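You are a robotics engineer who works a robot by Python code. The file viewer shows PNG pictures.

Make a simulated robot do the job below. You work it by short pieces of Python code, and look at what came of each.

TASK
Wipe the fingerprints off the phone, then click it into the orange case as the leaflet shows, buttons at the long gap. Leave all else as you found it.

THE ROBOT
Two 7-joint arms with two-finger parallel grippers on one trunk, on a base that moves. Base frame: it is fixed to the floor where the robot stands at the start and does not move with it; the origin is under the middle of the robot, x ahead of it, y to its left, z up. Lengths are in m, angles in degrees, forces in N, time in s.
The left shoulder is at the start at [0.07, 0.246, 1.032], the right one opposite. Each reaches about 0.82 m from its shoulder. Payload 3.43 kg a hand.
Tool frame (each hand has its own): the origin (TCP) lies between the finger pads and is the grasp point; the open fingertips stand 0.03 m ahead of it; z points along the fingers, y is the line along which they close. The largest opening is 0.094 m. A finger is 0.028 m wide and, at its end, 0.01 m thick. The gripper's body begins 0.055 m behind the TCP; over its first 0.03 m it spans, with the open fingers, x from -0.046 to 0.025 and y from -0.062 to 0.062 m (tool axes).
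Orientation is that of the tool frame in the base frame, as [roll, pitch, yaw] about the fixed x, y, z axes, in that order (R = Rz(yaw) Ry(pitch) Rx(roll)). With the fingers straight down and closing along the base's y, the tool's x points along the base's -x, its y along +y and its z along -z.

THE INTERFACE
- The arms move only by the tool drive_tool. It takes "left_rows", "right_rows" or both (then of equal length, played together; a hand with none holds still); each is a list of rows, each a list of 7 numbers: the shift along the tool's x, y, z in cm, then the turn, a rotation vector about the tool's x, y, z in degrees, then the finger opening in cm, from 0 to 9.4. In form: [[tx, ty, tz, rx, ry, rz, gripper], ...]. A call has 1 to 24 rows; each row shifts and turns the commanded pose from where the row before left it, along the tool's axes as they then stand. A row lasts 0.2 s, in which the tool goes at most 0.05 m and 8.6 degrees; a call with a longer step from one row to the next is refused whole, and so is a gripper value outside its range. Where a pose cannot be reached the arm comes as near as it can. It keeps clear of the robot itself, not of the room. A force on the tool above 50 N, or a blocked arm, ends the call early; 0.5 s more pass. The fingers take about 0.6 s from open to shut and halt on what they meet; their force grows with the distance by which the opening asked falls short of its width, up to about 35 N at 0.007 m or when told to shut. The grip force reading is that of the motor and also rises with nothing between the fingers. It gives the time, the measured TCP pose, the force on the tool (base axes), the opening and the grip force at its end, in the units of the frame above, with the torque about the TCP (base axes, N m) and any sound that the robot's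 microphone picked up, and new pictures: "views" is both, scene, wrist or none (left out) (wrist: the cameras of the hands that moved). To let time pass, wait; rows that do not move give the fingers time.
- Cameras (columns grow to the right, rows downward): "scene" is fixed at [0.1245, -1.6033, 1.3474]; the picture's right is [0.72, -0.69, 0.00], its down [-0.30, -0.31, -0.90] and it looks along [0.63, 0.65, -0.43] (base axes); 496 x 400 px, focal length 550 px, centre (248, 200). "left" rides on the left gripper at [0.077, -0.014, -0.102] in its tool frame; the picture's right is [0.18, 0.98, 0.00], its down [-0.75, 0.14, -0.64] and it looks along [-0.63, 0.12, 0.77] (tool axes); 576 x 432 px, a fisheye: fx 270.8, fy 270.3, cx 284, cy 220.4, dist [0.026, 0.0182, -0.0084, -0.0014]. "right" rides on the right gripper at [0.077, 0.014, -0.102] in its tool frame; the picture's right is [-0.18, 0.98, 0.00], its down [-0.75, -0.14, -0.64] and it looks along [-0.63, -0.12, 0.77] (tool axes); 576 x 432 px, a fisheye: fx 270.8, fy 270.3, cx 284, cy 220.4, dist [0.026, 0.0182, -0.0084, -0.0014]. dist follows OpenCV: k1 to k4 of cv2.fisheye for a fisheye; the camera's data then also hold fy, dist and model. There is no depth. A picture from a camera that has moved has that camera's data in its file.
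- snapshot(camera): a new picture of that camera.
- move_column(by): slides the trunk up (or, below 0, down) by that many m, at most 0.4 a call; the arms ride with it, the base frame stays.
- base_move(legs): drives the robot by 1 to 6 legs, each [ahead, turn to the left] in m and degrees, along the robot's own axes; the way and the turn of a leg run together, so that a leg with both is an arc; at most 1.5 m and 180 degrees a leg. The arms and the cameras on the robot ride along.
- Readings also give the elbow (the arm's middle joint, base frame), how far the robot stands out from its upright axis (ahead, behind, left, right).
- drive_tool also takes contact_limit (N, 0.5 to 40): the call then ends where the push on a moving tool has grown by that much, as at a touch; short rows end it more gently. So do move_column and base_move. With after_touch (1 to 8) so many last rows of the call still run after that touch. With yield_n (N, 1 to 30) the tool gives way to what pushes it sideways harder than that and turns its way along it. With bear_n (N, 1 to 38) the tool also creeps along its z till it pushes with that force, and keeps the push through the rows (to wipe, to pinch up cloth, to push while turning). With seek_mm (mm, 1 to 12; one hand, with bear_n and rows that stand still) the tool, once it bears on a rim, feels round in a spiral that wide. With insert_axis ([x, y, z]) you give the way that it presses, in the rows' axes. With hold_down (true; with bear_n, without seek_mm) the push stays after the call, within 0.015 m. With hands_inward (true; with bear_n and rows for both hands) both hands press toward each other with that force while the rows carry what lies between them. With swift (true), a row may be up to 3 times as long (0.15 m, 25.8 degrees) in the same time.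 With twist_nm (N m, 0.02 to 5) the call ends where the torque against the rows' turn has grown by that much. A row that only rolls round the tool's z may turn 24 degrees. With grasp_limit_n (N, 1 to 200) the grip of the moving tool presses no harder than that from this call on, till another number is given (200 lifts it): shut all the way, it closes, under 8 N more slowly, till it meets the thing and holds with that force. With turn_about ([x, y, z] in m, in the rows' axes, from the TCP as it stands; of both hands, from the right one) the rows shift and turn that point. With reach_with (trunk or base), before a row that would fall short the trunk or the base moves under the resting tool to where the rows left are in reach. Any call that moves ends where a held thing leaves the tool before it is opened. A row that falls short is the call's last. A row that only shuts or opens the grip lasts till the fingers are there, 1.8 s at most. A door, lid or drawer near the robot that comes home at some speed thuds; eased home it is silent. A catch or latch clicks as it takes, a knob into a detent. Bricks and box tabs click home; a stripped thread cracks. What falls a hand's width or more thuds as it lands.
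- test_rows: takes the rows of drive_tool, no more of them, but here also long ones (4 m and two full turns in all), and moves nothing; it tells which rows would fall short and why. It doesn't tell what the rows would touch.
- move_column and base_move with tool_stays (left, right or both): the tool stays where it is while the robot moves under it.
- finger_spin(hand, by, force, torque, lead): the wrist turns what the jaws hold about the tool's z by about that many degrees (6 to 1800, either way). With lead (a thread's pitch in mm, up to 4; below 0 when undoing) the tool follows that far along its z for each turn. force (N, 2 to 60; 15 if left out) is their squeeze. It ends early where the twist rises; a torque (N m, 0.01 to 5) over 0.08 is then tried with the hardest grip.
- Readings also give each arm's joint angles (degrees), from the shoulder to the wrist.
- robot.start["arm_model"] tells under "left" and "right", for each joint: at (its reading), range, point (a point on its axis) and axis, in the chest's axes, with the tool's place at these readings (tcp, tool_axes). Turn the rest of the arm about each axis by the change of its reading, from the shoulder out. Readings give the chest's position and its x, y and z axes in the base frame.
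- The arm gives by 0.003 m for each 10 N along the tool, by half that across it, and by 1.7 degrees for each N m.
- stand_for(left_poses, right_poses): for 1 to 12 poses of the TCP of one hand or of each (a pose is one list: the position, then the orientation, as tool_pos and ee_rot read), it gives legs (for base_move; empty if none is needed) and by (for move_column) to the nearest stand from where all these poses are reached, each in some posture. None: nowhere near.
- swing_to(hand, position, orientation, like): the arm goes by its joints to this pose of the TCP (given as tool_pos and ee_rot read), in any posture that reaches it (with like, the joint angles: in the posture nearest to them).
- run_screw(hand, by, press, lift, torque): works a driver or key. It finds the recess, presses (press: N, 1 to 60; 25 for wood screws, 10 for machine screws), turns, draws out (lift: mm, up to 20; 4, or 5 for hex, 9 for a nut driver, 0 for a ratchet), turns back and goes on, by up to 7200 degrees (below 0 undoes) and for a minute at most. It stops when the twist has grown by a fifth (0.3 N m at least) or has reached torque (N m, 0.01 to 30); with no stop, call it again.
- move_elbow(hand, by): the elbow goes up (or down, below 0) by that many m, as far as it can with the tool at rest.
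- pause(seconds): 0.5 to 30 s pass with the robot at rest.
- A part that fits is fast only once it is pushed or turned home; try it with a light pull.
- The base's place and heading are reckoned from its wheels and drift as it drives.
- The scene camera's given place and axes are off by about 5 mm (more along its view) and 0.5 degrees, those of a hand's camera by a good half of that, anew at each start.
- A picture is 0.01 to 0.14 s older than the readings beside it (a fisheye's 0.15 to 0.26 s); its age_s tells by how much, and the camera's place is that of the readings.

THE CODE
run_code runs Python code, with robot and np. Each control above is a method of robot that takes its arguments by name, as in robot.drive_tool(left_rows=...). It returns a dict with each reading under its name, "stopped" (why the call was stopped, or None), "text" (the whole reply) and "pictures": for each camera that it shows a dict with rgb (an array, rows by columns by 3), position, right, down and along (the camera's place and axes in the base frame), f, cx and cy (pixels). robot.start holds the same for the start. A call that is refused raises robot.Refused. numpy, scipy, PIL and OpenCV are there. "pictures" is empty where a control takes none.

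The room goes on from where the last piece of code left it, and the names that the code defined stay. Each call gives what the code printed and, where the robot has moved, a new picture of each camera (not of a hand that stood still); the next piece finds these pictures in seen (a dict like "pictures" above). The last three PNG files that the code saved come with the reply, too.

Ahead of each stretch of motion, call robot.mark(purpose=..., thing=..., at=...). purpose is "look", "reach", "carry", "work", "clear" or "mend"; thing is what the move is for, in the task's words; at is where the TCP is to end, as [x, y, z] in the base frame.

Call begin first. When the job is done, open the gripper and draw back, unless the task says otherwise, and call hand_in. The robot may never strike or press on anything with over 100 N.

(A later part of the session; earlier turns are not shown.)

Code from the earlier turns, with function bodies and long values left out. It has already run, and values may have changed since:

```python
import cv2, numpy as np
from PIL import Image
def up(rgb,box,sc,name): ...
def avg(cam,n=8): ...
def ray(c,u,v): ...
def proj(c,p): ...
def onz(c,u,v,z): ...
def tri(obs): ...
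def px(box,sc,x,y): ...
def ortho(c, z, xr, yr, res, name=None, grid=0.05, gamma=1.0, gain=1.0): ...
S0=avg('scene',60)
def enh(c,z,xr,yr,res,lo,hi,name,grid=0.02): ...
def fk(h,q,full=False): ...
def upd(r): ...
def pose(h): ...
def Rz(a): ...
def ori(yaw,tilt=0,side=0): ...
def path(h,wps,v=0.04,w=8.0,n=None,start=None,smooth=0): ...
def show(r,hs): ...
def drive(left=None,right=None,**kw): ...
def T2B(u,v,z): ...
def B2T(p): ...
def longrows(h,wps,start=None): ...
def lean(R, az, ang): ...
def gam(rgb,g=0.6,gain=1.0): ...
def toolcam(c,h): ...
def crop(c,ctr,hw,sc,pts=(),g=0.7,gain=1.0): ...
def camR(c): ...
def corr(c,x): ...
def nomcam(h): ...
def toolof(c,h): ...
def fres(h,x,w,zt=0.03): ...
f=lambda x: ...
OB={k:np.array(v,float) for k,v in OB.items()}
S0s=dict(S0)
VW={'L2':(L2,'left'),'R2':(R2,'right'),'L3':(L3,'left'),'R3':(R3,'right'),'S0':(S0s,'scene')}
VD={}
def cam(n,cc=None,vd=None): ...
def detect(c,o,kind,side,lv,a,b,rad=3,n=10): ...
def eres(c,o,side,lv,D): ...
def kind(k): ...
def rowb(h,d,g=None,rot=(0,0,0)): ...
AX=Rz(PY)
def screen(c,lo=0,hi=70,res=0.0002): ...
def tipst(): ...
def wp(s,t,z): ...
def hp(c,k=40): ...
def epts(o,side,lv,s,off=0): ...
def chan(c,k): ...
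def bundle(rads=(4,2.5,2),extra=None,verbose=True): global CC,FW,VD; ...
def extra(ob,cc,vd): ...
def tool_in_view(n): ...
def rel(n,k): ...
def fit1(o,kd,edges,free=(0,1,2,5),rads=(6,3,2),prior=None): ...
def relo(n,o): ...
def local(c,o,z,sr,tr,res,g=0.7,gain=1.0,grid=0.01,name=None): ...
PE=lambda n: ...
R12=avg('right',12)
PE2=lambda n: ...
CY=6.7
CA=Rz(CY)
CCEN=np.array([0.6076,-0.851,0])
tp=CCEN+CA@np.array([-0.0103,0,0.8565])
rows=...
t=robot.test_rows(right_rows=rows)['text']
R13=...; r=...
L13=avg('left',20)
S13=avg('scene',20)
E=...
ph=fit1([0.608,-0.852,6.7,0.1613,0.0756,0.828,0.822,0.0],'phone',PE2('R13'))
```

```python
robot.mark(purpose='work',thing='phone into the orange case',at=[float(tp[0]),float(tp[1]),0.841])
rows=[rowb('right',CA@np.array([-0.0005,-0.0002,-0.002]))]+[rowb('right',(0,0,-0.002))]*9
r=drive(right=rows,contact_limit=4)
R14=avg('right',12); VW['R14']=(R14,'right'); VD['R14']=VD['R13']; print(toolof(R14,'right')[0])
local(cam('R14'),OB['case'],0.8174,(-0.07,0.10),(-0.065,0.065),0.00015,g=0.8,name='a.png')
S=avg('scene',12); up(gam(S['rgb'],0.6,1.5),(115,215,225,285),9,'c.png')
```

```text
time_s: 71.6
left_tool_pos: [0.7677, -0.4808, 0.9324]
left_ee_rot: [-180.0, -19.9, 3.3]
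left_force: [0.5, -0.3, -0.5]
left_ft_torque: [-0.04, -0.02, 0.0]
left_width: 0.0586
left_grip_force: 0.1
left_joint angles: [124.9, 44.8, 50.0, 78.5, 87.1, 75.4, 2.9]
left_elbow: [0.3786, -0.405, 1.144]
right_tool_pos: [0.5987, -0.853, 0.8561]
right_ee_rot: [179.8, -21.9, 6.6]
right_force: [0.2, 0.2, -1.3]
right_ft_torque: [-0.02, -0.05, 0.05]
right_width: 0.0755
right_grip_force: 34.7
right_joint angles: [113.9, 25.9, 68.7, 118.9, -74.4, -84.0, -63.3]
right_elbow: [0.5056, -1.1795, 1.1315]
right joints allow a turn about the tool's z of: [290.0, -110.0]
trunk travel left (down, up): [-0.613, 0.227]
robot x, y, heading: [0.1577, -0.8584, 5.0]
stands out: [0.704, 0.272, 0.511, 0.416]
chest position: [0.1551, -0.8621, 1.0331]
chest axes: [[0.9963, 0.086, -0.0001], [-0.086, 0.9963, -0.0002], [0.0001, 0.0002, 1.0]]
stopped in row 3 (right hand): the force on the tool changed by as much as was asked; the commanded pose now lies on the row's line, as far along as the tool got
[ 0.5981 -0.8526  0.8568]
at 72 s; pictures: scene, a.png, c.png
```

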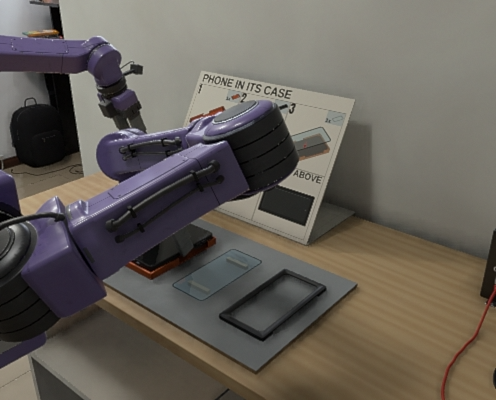

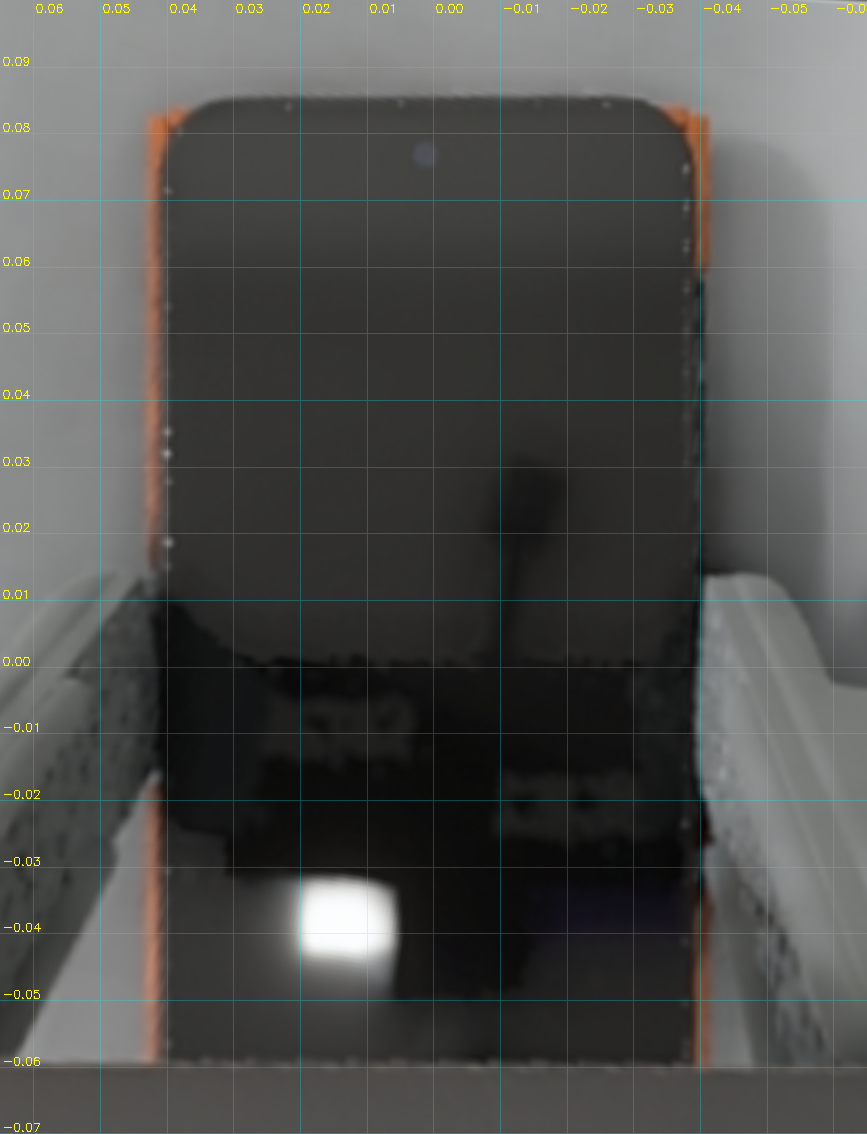

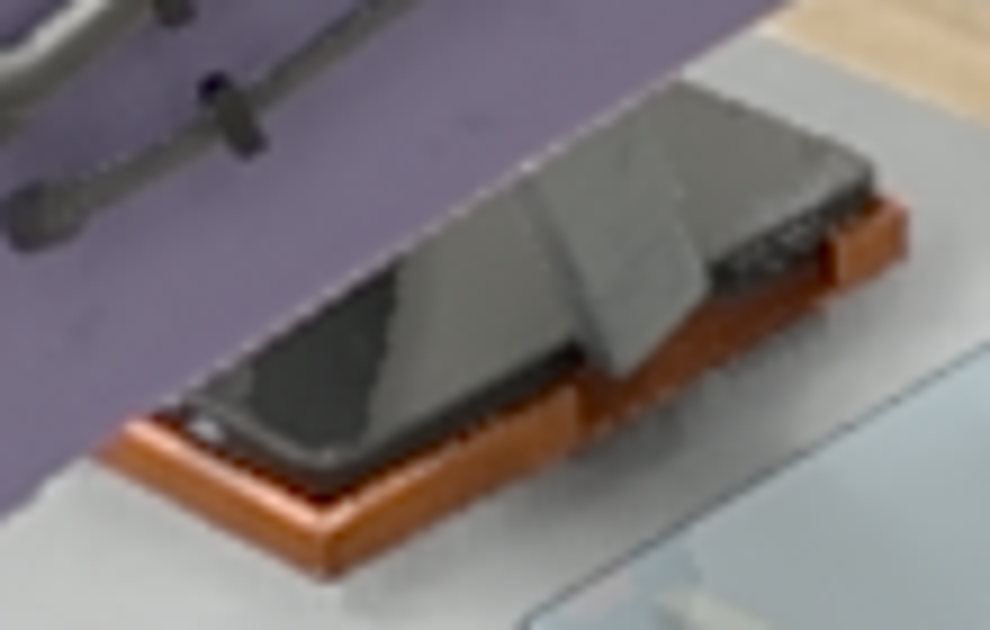

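```python
print(R13['age_s'],R14['age_s'],r['time_s'])
S14=avg('scene',30); S14['position']=S0s['position']; VW['S14']=(S14,'scene')
def cr(c,box,sc,g=0.6,gain=1.5):
    im=Image.fromarray(gam(c['rgb'],g,gain).astype(np.uint8)).crop(box); return np.array(im.resize((im.width*sc,im.height*sc),Image.BICUBIC))
Image.fromarray(np.vstack([cr(c,(115,245,190,283),10) for c in(S0,S13,S14)])).save('a.png')
VD['R14']=np.zeros(6); VD['R13']=np.zeros(6)
for n in('R13','R14'):
    g=fit1(OB['glass'],'glass',[(n,'l','t',-.03,.065),(n,'r','t',-.06,.065),(n,'f','t',-.025,.025),(n,'n','t',-.025,0.0)]); print(n,g,relo(n,g))
    ph=fit1([0.608,-0.852,6.7,0.1613,0.0756,0.828,0.822,0.0],'phone',PE2(n)); print(relo(n,ph))
Image.fromarray(np.vstack([cr(c,(140,0,576,290),2,0.8,1) for c in(R13,R14)])).save('b.png')
```

```text
0.218 0.202 71.6
[(('R13', 'l'), 14, 0.31, 0.13), (('R13', 'r'), 14, -0.58, 0.22), (('R13', 'f'), 14, 0.12, 0.07), (('R13', 'n'), 14, -0.15, 0.05)]
R13 [ 0.6192 -0.9783  6.9167  0.1606  0.0732  0.8104  0.8071 -0.0002] [ 0.0065 -0.1265 -0.0468  0.2246]
[(('R13', 'l'), 14, 0.12, 0.08), (('R13', 'l'), 13, -0.12, 0.21), (('R13', 'r'), 6, -0.26, 0.13), (('R13', 'r'), 14, 0.08, 0.03), (('R13', 'f'), 14, 0.0, 0.08)]
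[ 0.01    0.0005 -0.029   0.103 ]
[(('R14', 'l'), 14, 0.33, 0.15), (('R14', 'r'), 14, -0.59, 0.13), (('R14', 'f'), 14, 0.13, 0.11), (('R14', 'n'), 14, -0.16, 0.09)]
R14 [ 0.6192 -0.977   7.0005  0.1606  0.0732  0.8148  0.8114 -0.0002] [ 0.0066 -0.126  -0.042   0.4104]
[(('R14', 'l'), 14, -0.09, 0.07), (('R14', 'l'), 14, 0.1, 0.23), (('R14', 'r'), 11, -0.18, 0.94), (('R14', 'r'), 14, -0.05, 0.09), (('R14', 'f'), 14, -0.0, 0.08)]
[ 0.0101  0.0003 -0.0286  0.181 ]
at 72 s; pictures: a.png, b.png
```

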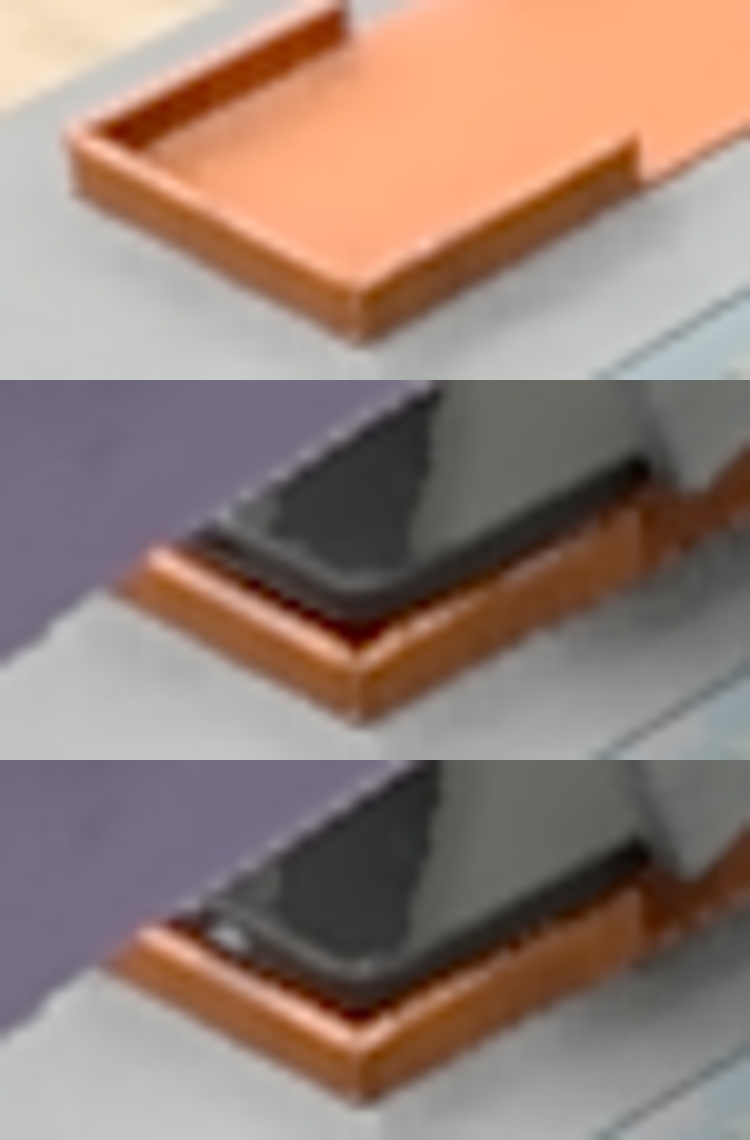

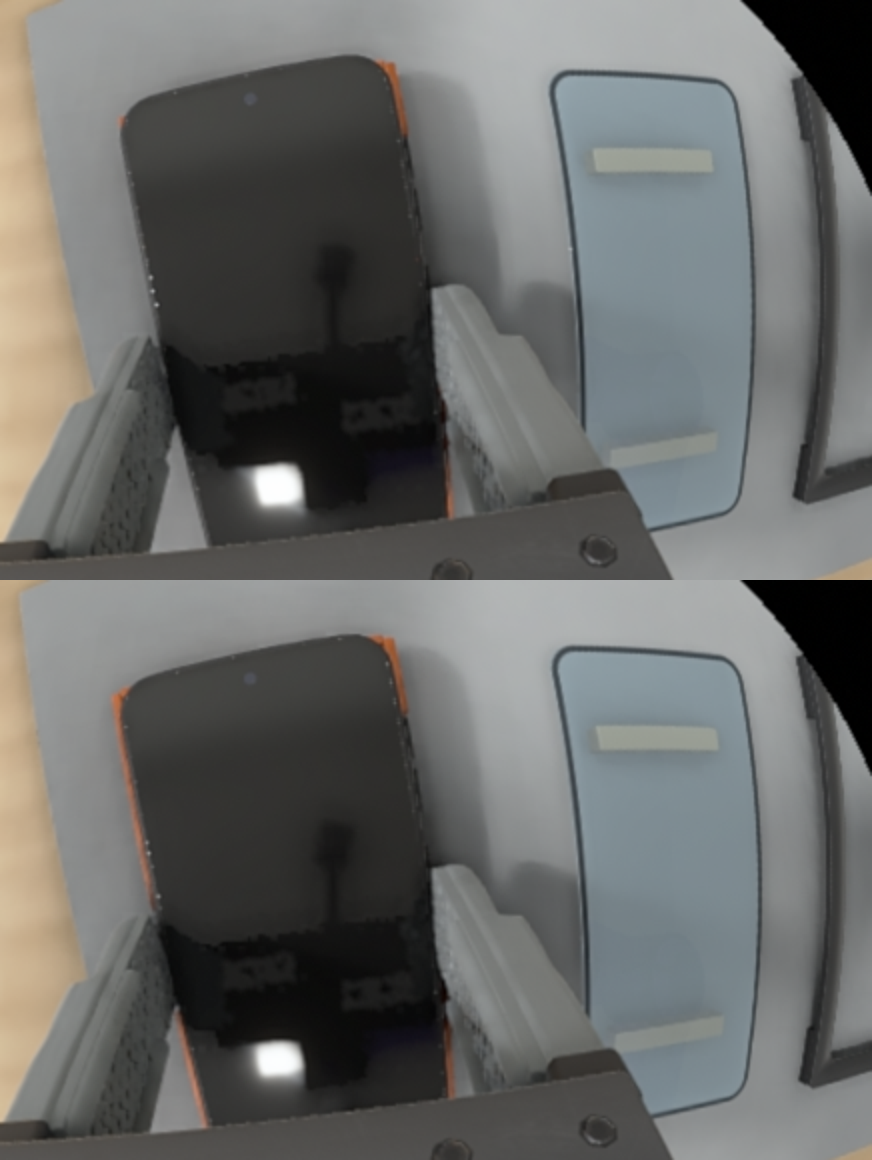

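```python
def rest(n,t=0.5,h='right',k=16):
    r=upd(robot.pause(seconds=t)); print(r['time_s'],r[h+'_tool_pos'],r[h+'_ee_rot'],r.get(h+'_mean force'),r[h+'_ft_torque'],r[h+'_width'],r.get('heard'))
    c=avg(h,k); VW[n]=(c,h); print(toolof(c,h)[0]); return c
E=[e for e in E if e[0] not in('R13','R7')]
rest('R15')
n='R15'
E+=[(n,'glass','l','t',-.03,.065),(n,'glass','r','t',-.06,.065),(n,'glass','f','t',-.025,.025),(n,'glass','n','t',-.025,0.0),(n,'mat','l','t',0.02,0.12),(n,'case','r','t',.064,.078),(n,'case','r','t',-.057,-.042),(n,'case','l','t',.025,.078),(n,'case','l','t',-.057,-.025)]
bundle((4,2),extra)
ph=fit1([0.608,-0.852,6.7,0.1616,0.0756,0.828,0.822,0.0],'phone',PE2('R13')); print(relo('R13',ph),relo(n,OB['case']))
local(cam(n),OB['case'],OB['case'][5],(-0.07,0.10),(-0.065,0.065),0.00015,g=0.8,name='a.png');
```

```text
72.1 [0.5988, -0.853, 0.8561] [179.8, -21.9, 6.6] [0.09, -0.2, -0.7] [-0.06, -0.06, -0.05] 0.0755 None
[ 0.5982 -0.8526  0.8568]
mat [ 0.6216 -0.9754  6.7853  0.2812  0.4002  0.805   0.8    -0.0002]
case [ 0.6071 -0.8509  6.8022  0.1693  0.084   0.8171  0.8065  0.    ]
glass [ 0.621  -0.9764  6.7537  0.1594  0.0734  0.8146  0.811   0.0001]
frame [ 0.637  -1.0998  6.7371  0.1759  0.0901  0.8127  0.8059 -0.    ]
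phone [ 0.9129 -1.123   1.9277  0.1624  0.0758  0.8058  0.8003  0.002 ]
phone2 [ 0.5817 -0.6212 79.8058  0.1624  0.0758  0.8057  0.8003  0.002 ]
{'left': array([-0.003 , -0.0014, -0.0048, -0.0019, -0.0029, -0.0074]), 'right': array([-0.0013, -0.0013,  0.0063,  0.0022, -0.0053, -0.0061]), 'scene': array([ 0.0108,  0.002 ,  0.0078,  0.0009, -0.0102, -0.0021])} 0.013453631506886308
{'L2': [0.4, -0.0, -0.4, -1.3, 0.8, -3.5], 'R2': [0.5, -0.1, -0.3, 0.1, -0.7, 0.5], 'L3': [-0.1, 0.3, -0.0, -0.9, -0.2, 2.4], 'R3': [0.0, -0.0, -0.4, 0.5, -0.2, -0.3], 'R4': [-0.5, 0.4, 1.0, -1.2, -0.8, -0.3], 'R8': [-0.0, 0.3, -0.4, -0.5, -0.0, -0.0], 'L8': [0.5, -0.1, 0.1, 1.5, 0.5, 1.2], 'R15': [-0.1, -1.1, -0.0, 1.9, 0.9, -0.1]}
('R3', 'mat', 'l', 't', 0.03, 0.13) 10 0.32 0.52
('L3', 'mat', 'l', 't', 0.06, 0.13) 8 -0.12 0.49
('L2', 'case', 'f', 't', -0.035, 0.035) 10 -0.66 0.16
('R2', 'case', 'f', 't', -0.035, 0.035) 10 0.43 0.19
('R4', 'phone', 'l', -0.001, -0.065, 0.065) 10 -0.09 0.64
[(('R13', 'l'), 14, 0.09, 0.08), (('R13', 'l'), 13, -0.09, 0.18), (('R13', 'r'), 6, -0.2, 0.11), (('R13', 'r'), 14, 0.07, 0.05), (('R13', 'f'), 14, -0.0, 0.07)]
[ 0.0098  0.0005 -0.0292  0.1442] [ 0.0077  0.0008 -0.0393  0.2157]
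at 72 s; pictures: scene, a.png
```

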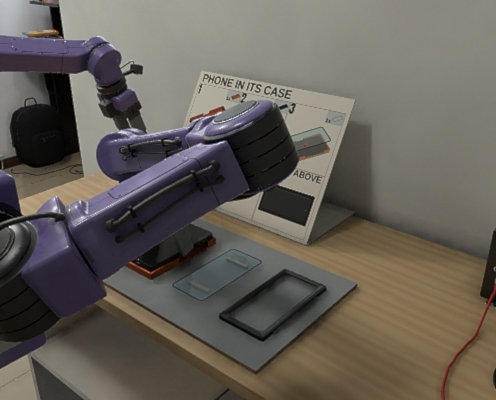

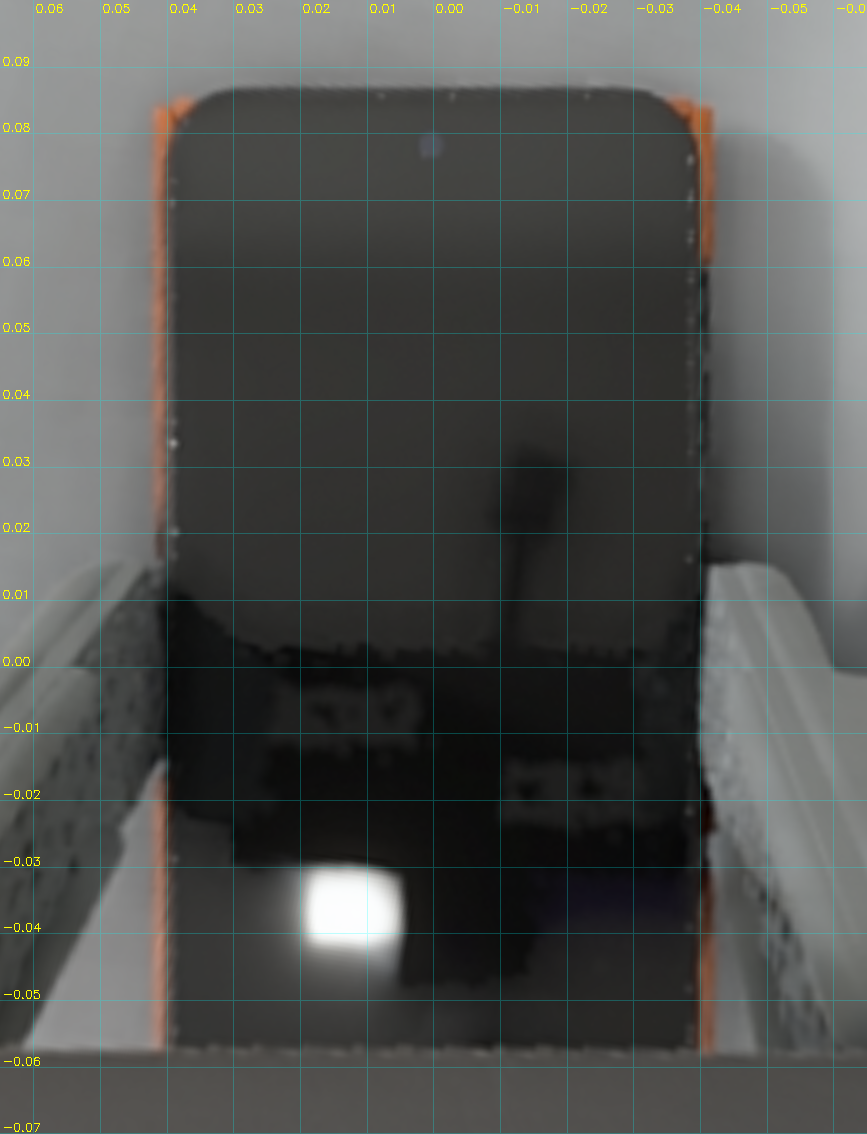

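```python
rows=[rowb('right',CA@np.array([-0.0013,0.0002,0])),rowb('right',CA@np.array([-0.0009,0.0001,-0.0005]))]+[rowb('right',(0,0,-0.0015))]*13
r=drive(right=rows,contact_limit=6)
R16=avg('right',12); VW['R16']=(R16,'right'); VD['R16']=VD['R15']; print(toolof(R16,'right')[0])
local(cam('R16'),OB['case'],0.8174,(-0.07,0.10),(-0.065,0.065),0.00015,g=0.8,name='a.png')
S=avg('scene',12); up(gam(S['rgb'],0.6,1.5),(115,215,225,285),9,'c.png')
```

```text
time_s: 75.1
left_tool_pos: [0.7676, -0.4809, 0.9325]
left_ee_rot: [-180.0, -19.9, 3.3]
left_force: [0.0, -0.1, 0.5]
left_ft_torque: [0.0, -0.01, 0.02]
left_width: 0.0586
left_grip_force: 0.1
left_joint angles: [124.9, 44.9, 50.0, 78.5, 87.1, 75.4, 2.9]
left_elbow: [0.3786, -0.405, 1.144]
right_tool_pos: [0.5959, -0.8522, 0.845]
right_ee_rot: [179.8, -22.0, 6.7]
right_force: [-0.3, -0.5, 1.3]
right_ft_torque: [-0.05, -0.1, 0.0]
right_width: 0.0755
right_grip_force: 35.0
right_joint angles: [113.3, 25.3, 67.5, 119.3, -76.3, -82.8, -62.3]
right_elbow: [0.5098, -1.1774, 1.1307]
right joints allow a turn about the tool's z of: [280.0, -110.0]
trunk travel left (down, up): [-0.613, 0.227]
robot x, y, heading: [0.1577, -0.8584, 5.0]
stands out: [0.704, 0.272, 0.511, 0.414]
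chest position: [0.155, -0.8622, 1.0331]
chest axes: [[0.9963, 0.086, 0.0], [-0.086, 0.9963, -0.0001], [0.0, 0.0001, 1.0]]
stopped in row 12 (right hand): the force on the tool changed by as much as was asked; the commanded pose now lies on the row's line, as far along as the tool got
[ 0.5945 -0.8519  0.8462]
at 75 s; pictures: scene, right, a.png, c.png
```

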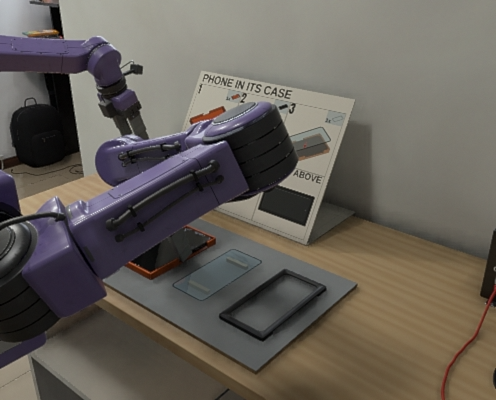

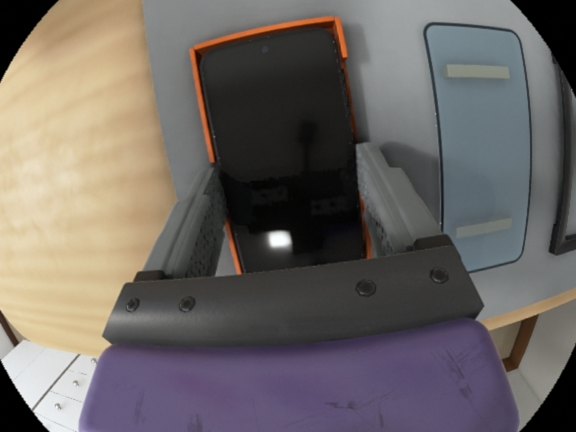

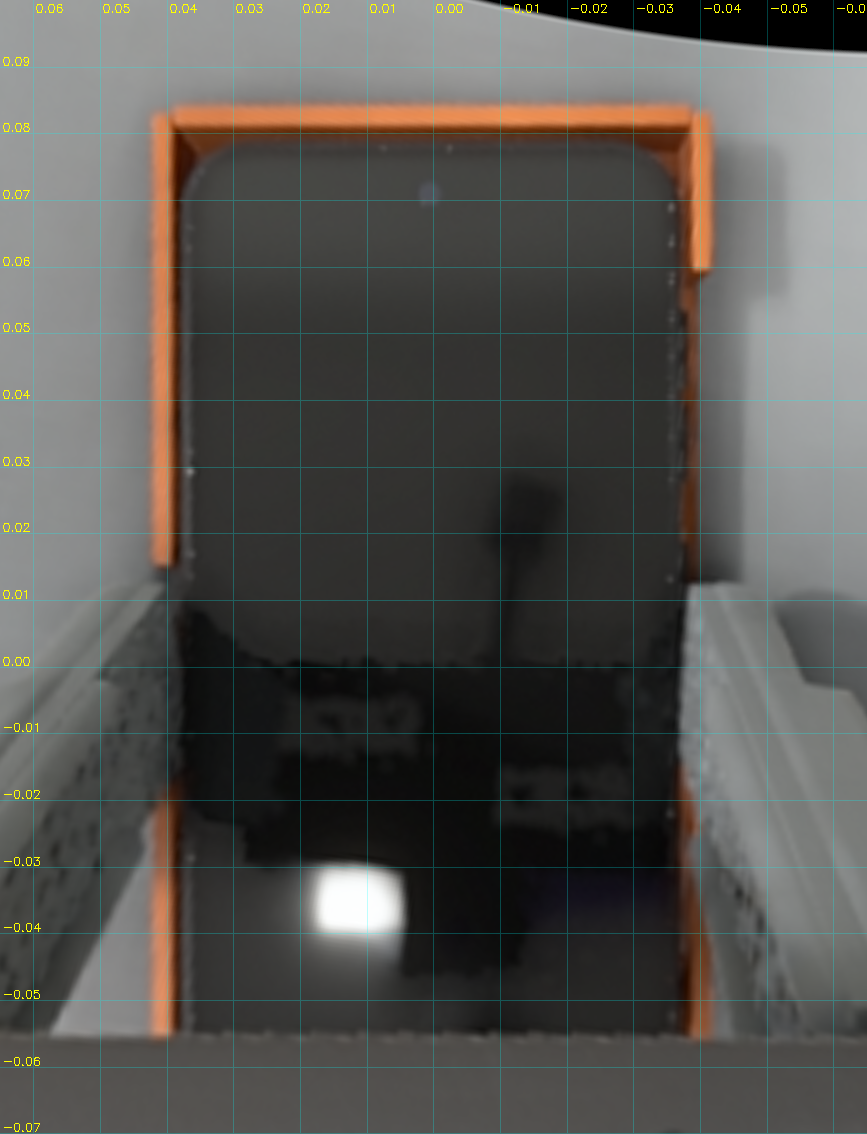

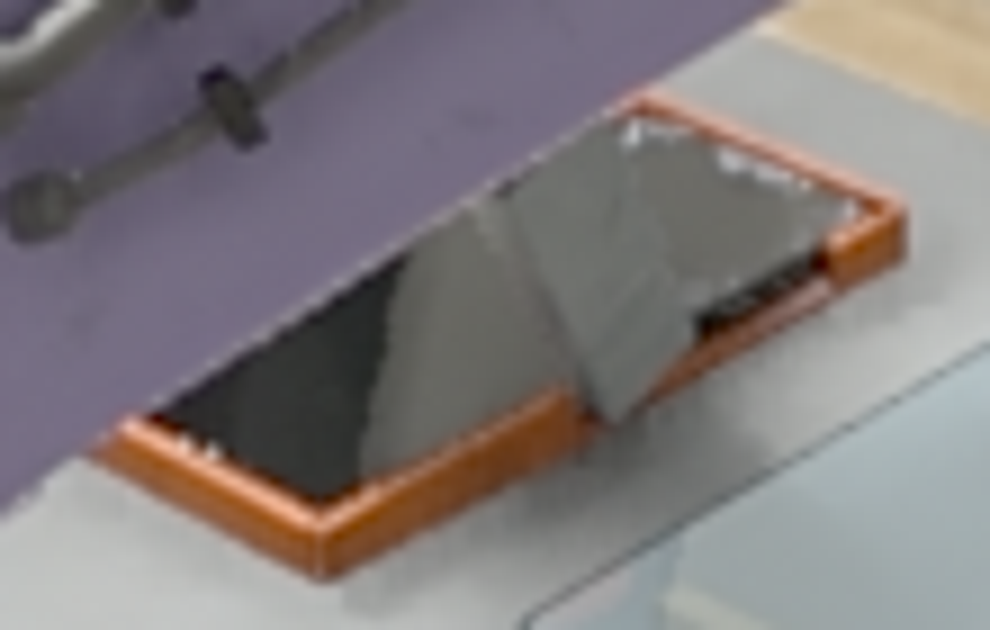

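```python
rows=[rowb('right',CA@np.array([0.0004,0,-0.0015]))]+[rowb('right',(0,0,-0.0012))]*8
r=drive(right=rows,contact_limit=20)
R17=avg('right',12); VW['R17']=(R17,'right'); VD['R17']=VD['R15']; print(toolof(R17,'right')[0])
local(cam('R17'),OB['case'],0.8174,(-0.07,0.10),(-0.065,0.065),0.00015,g=0.8,name='a.png')
S=avg('scene',12); up(gam(S['rgb'],0.6,1.5),(115,215,225,285),9,'c.png')
```

```text
time_s: 77.5
left_tool_pos: [0.7675, -0.4807, 0.9327]
left_ee_rot: [-179.9, -20.0, 3.4]
left_force: [-0.7, 0.5, 0.2]
left_ft_torque: [0.0, 0.03, 0.0]
left_width: 0.0586
left_grip_force: 0.1
left_joint angles: [124.9, 44.8, 50.0, 78.5, 87.2, 75.4, 2.9]
left_elbow: [0.3786, -0.405, 1.144]
right_tool_pos: [0.5964, -0.8516, 0.8461]
right_ee_rot: [179.8, -22.0, 6.7]
right_force: [-0.1, 0.7, 0.7]
right_ft_torque: [-0.05, -0.07, -0.01]
right_width: 0.0755
right_grip_force: 35.5
right_joint angles: [113.7, 25.3, 67.1, 119.3, -76.2, -82.4, -62.6]
right_elbow: [0.5096, -1.1774, 1.1316]
right joints allow a turn about the tool's z of: [280.0, -110.0]
trunk travel left (down, up): [-0.613, 0.227]
robot x, y, heading: [0.1577, -0.8584, 5.0]
stands out: [0.704, 0.272, 0.511, 0.413]
chest position: [0.1549, -0.8621, 1.0329]
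chest axes: [[0.9963, 0.0861, 0.0], [-0.0861, 0.9963, -0.0002], [0.0, 0.0002, 1.0]]
stopped in row 9 (right hand): the force on the tool changed by as much as was asked; the commanded pose now lies on the row's line, as far along as the tool got
[ 0.5965 -0.8522  0.846 ]
at 78 s; pictures: scene, a.png, c.png
```

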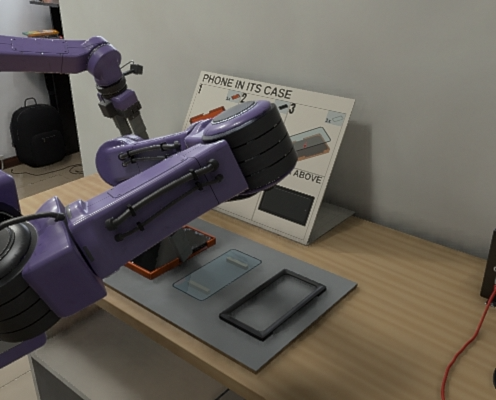

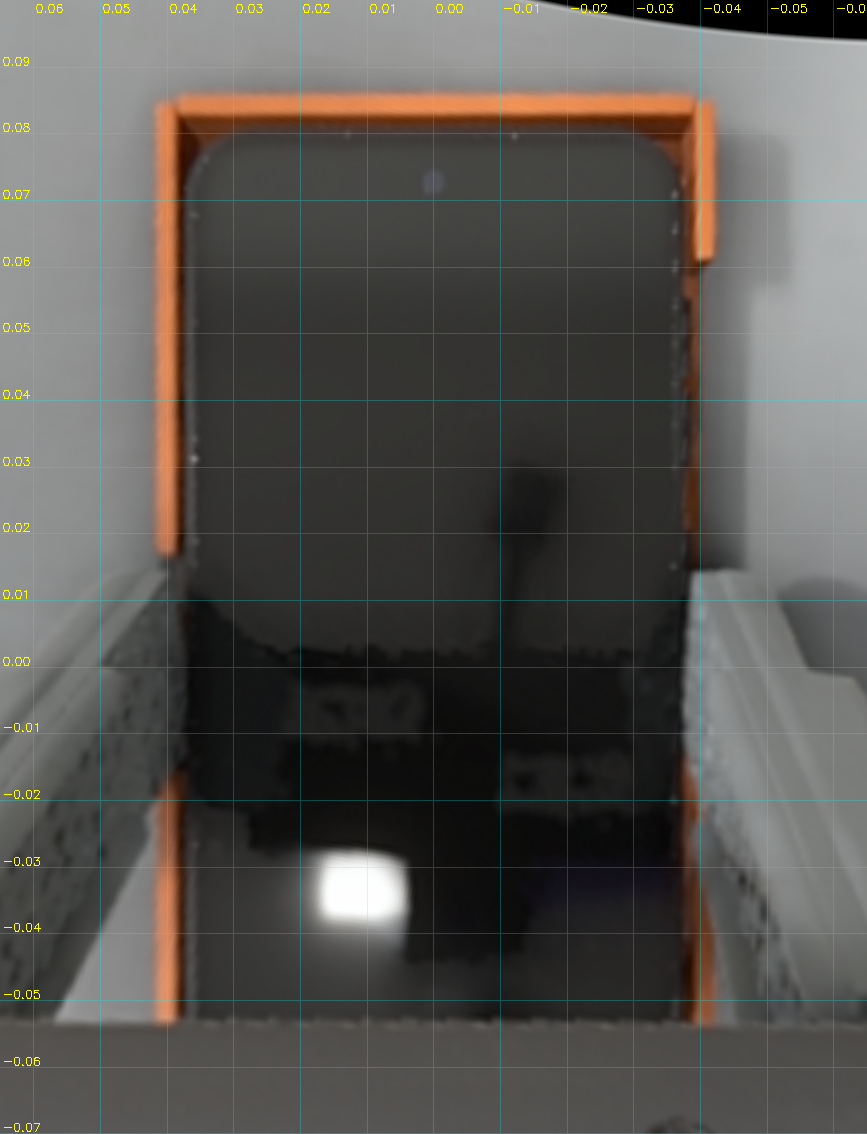

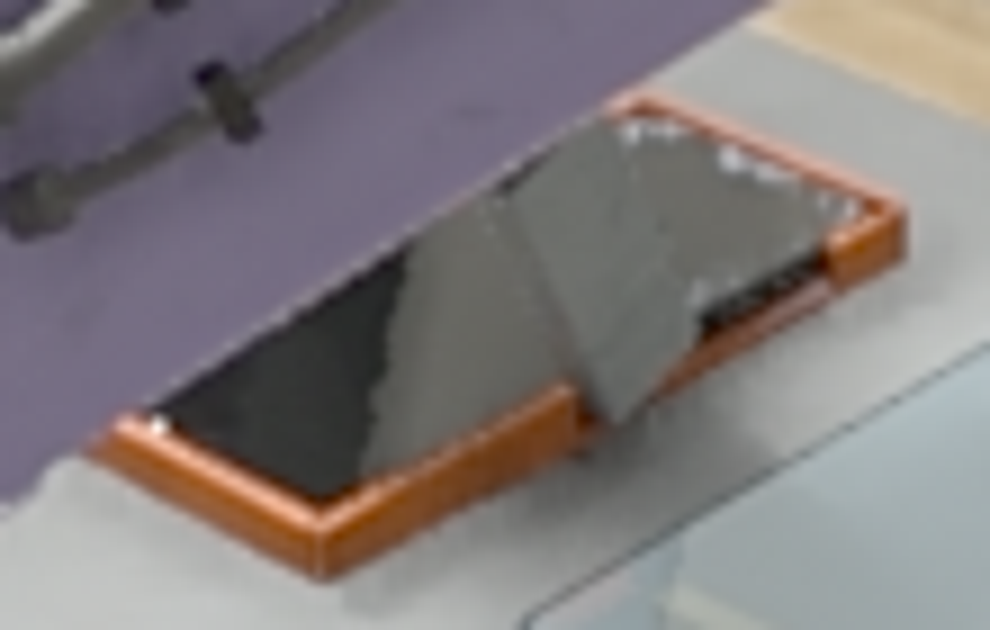

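```python
S17=avg('scene',60); S17['position']=S0s['position']; VW['S17']=(S17,'scene')
def side(c,o,t,sr=(-0.095,0.095),zr=(0.797,0.832),res=0.00016,g=0.6,gain=1.6):
    s=np.arange(sr[0],sr[1],res); z=np.arange(zr[1],zr[0],-res); Z,S_=np.meshgrid(z,s,indexing='ij')
    uv=proj(c,np.stack([S_,t+0*S_,Z],-1)@Rz(o[2]).T+np.array([o[0],o[1],0])).astype(np.float32)
    im=gam(cv2.remap(np.asarray(c['rgb'],np.float32),uv[...,0],uv[...,1],cv2.INTER_CUBIC),g,gain).astype(np.uint8).copy()
    for zz in np.arange(0.80,zr[1],0.005):
        r_=int((zr[1]-zz)/res); im[r_,::8]=(0,255,255); cv2.putText(im,'%.3f'%zz,(2,r_-2),0,0.4,(255,255,0),1)
    for ss in np.arange(-0.08,0.09,0.02):
        r_=int((ss-sr[0])/res)
        if 0<=r_<im.shape[1]: im[::8,r_]=(0,255,255)
    return im
Image.fromarray(np.vstack([side(cam('S0'),OB['case'],-0.041),side(cam('R2'),OB['case'],-0.041,gain=1),side(cam('S17'),OB['case'],-0.041),side(cam('S14'),OB['case'],-0.041),side(cam('S0'),OB['phone'],-0.041)])).save('a.png')
print([k for k in r])
```

```text
['stopped', 'text', 'time_s', 'left_tool_pos', 'left_ee_rot', 'left_force', 'left_ft_torque', 'left_width', 'left_grip_force', 'left_joint angles', 'left_elbow', 'right_tool_pos', 'right_ee_rot', 'right_force', 'right_ft_torque', 'right_width', 'right_grip_force', 'right_joint angles', 'right_elbow', "right joints allow a turn about the tool's z of", 'trunk travel left (down, up)', 'robot x, y, heading', 'stands out', 'chest position', 'chest axes', 'stopped in row 9 (right hand)', 'pictures']
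at 78 s; pictures: a.png
```

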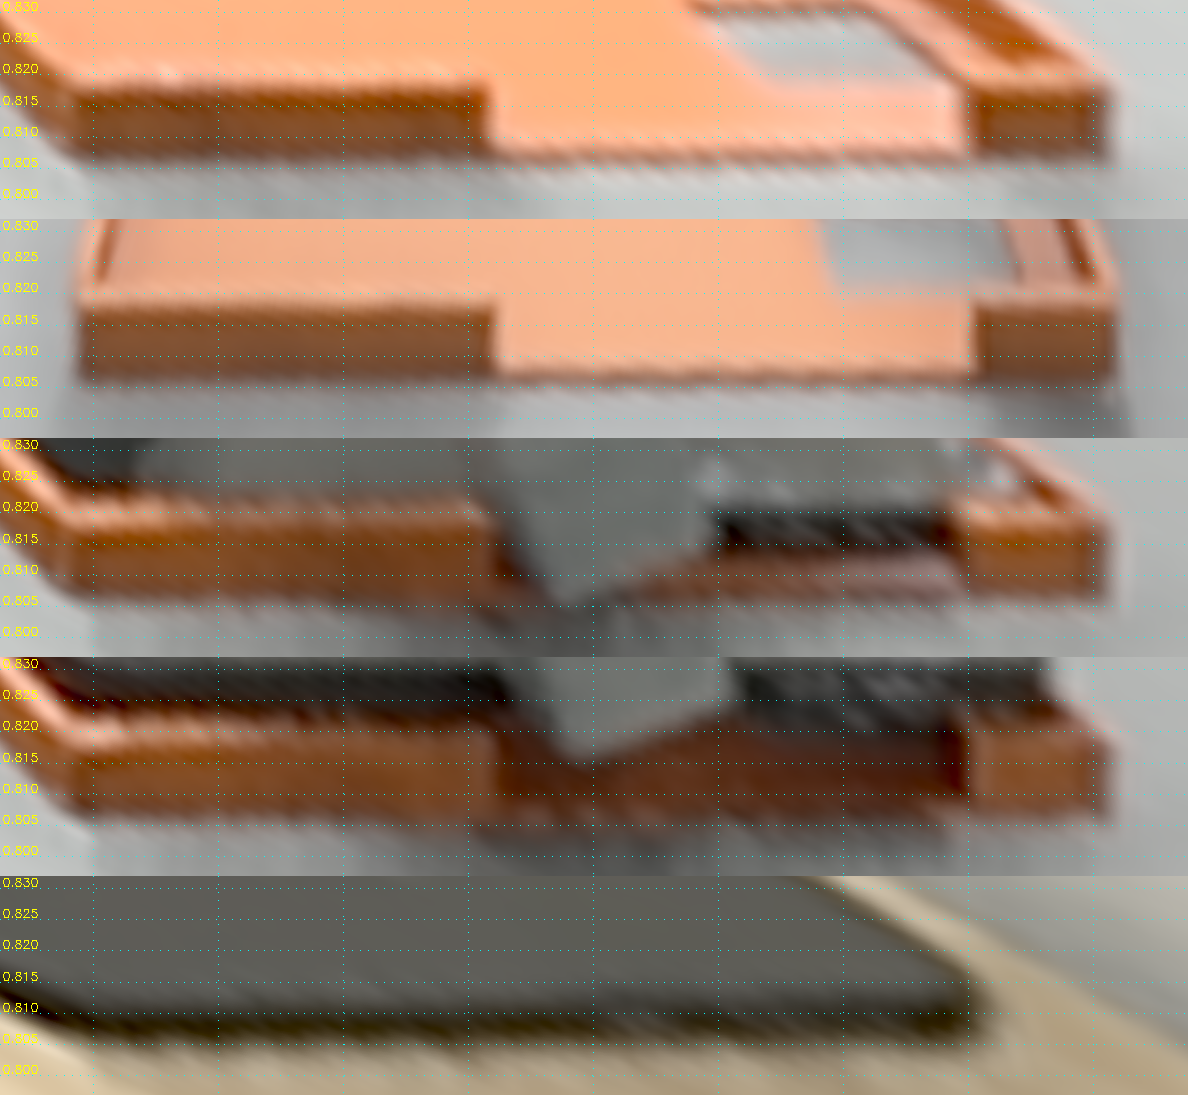

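```python
r=drive(right=[rowb('right',(0,0,0.002))]*2+[rowb('right',(0,0,0))]*3)
R18=avg('right',12); VW['R18']=(R18,'right'); VD['R18']=VD['R15']; print(toolof(R18,'right')[0])
S18=avg('scene',30); S18['position']=S0s['position']; VW['S18']=(S18,'scene')
Image.fromarray(np.vstack([side(cam('S17'),OB['case'],-0.041),side(cam('S18'),OB['case'],-0.041)])).save('a.png')
Image.fromarray(np.hstack([cr(c,(180,5,385,280),3,0.8,1) for c in(R17,R18)])).save('b.png')
```

```text
time_s: 78.6
left_tool_pos: [0.7679, -0.481, 0.9327]
left_ee_rot: [-179.9, -19.9, 3.2]
left_force: [-0.3, 0.1, -0.1]
left_mean force: [0.12, -0.28, -0.11]
left_ft_torque: [0.02, -0.01, -0.02]
left_width: 0.0586
left_grip_force: 0.0
left_joint angles: [124.9, 44.8, 50.0, 78.5, 87.1, 75.4, 2.9]
left_elbow: [0.3786, -0.405, 1.144]
right_tool_pos: [0.5971, -0.8537, 0.8479]
right_ee_rot: [180.0, -21.8, 6.6]
right_force: [-0.1, 0.7, -2.0]
right_mean force: [-0.01, 0.16, -2.54]
right_ft_torque: [-0.01, 0.0, -0.01]
right_width: 0.0755
right_grip_force: 34.7
right_joint angles: [114.0, 25.4, 67.3, 119.2, -75.7, -82.4, -62.9]
right_elbow: [0.509, -1.1787, 1.1318]
right joints allow a turn about the tool's z of: [280.0, -110.0]
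trunk travel left (down, up): [-0.613, 0.227]
robot x, y, heading: [0.1577, -0.8584, 5.0]
stands out: [0.704, 0.272, 0.511, 0.414]
chest position: [0.1553, -0.8622, 1.0332]
chest axes: [[0.9963, 0.086, -0.0003], [-0.086, 0.9963, -0.0001], [0.0003, 0.0001, 1.0]]
[ 0.5972 -0.8529  0.8478]
at 79 s; pictures: scene, a.png, b.png
```

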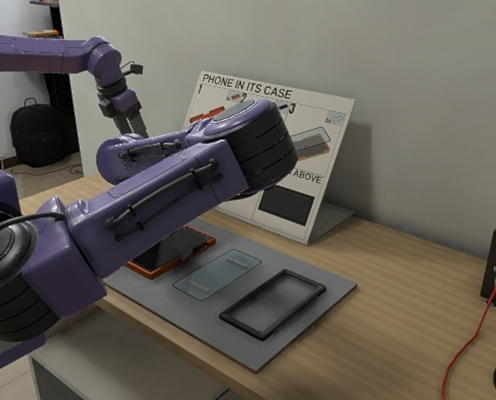

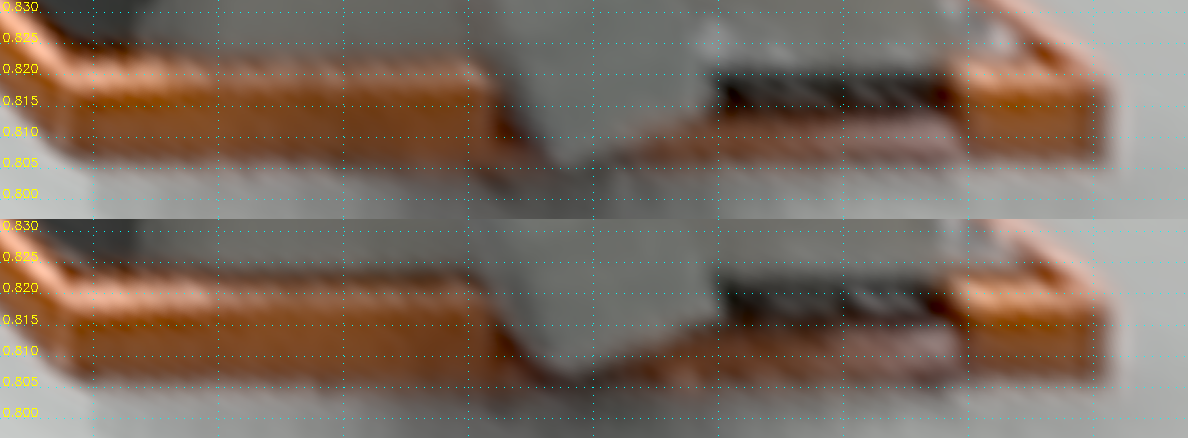

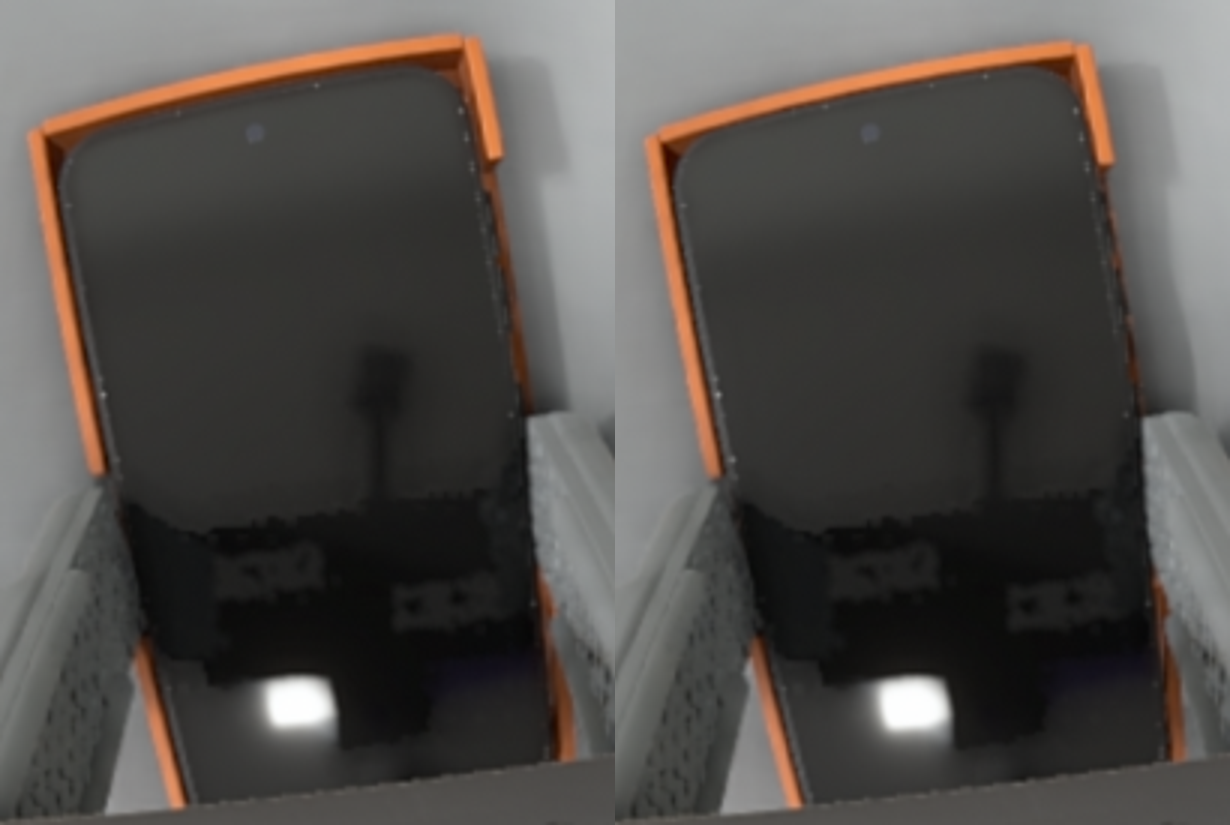

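```python
rows=[rowb('right',(0,0.0003,-0.002))]*2+[rowb('right',(0,0,-0.0021))]*6+[rowb('right',(0,0,0))]*4
r=drive(right=rows,contact_limit=40)
R19=avg('right',12); VW['R19']=(R19,'right'); VD['R19']=VD['R15']; print(toolof(R19,'right')[0])
S19=avg('scene',30); S19['position']=S0s['position']; VW['S19']=(S19,'scene')
Image.fromarray(np.vstack([side(cam(n),OB['case'],-0.041) for n in('S17','S18','S19')])).save('a.png')
Image.fromarray(np.hstack([cr(c,(180,5,385,280),3,0.8,1) for c in(R17,R19)])).save('b.png')
```

```text
time_s: 81.2
left_tool_pos: [0.7659, -0.4807, 0.9346]
left_ee_rot: [-179.9, -20.1, 3.3]
left_force: [-0.7, 0.1, 0.2]
left_mean force: [0.03, -0.17, 0.14]
left_ft_torque: [-0.02, 0.01, -0.01]
left_width: 0.0586
left_grip_force: 0.0
left_joint angles: [124.9, 44.9, 50.0, 78.5, 87.1, 75.3, 2.9]
left_elbow: [0.3786, -0.405, 1.144]
right_tool_pos: [0.5942, -0.8519, 0.8456]
right_ee_rot: [179.8, -22.5, 6.7]
right_force: [2.8, -3.6, 27.2]
right_mean force: [4.37, -3.11, 27.23]
right_ft_torque: [-0.15, 0.1, 0.0]
right_width: 0.0755
right_grip_force: 34.7
right_joint angles: [113.8, 24.8, 66.7, 119.2, -76.9, -81.9, -62.1]
right_elbow: [0.5118, -1.1738, 1.1354]
right joints allow a turn about the tool's z of: [240.0, -110.0]
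trunk travel left (down, up): [-0.613, 0.227]
robot x, y, heading: [0.1577, -0.8584, 5.0]
stands out: [0.702, 0.272, 0.511, 0.412]
chest position: [0.1531, -0.8602, 1.0329]
chest axes: [[0.9963, 0.086, 0.0019], [-0.086, 0.9963, 0.0002], [-0.0018, -0.0004, 1.0]]
[ 0.5955 -0.8504  0.8464]
at 81 s; pictures: scene, right, a.png, b.png
```

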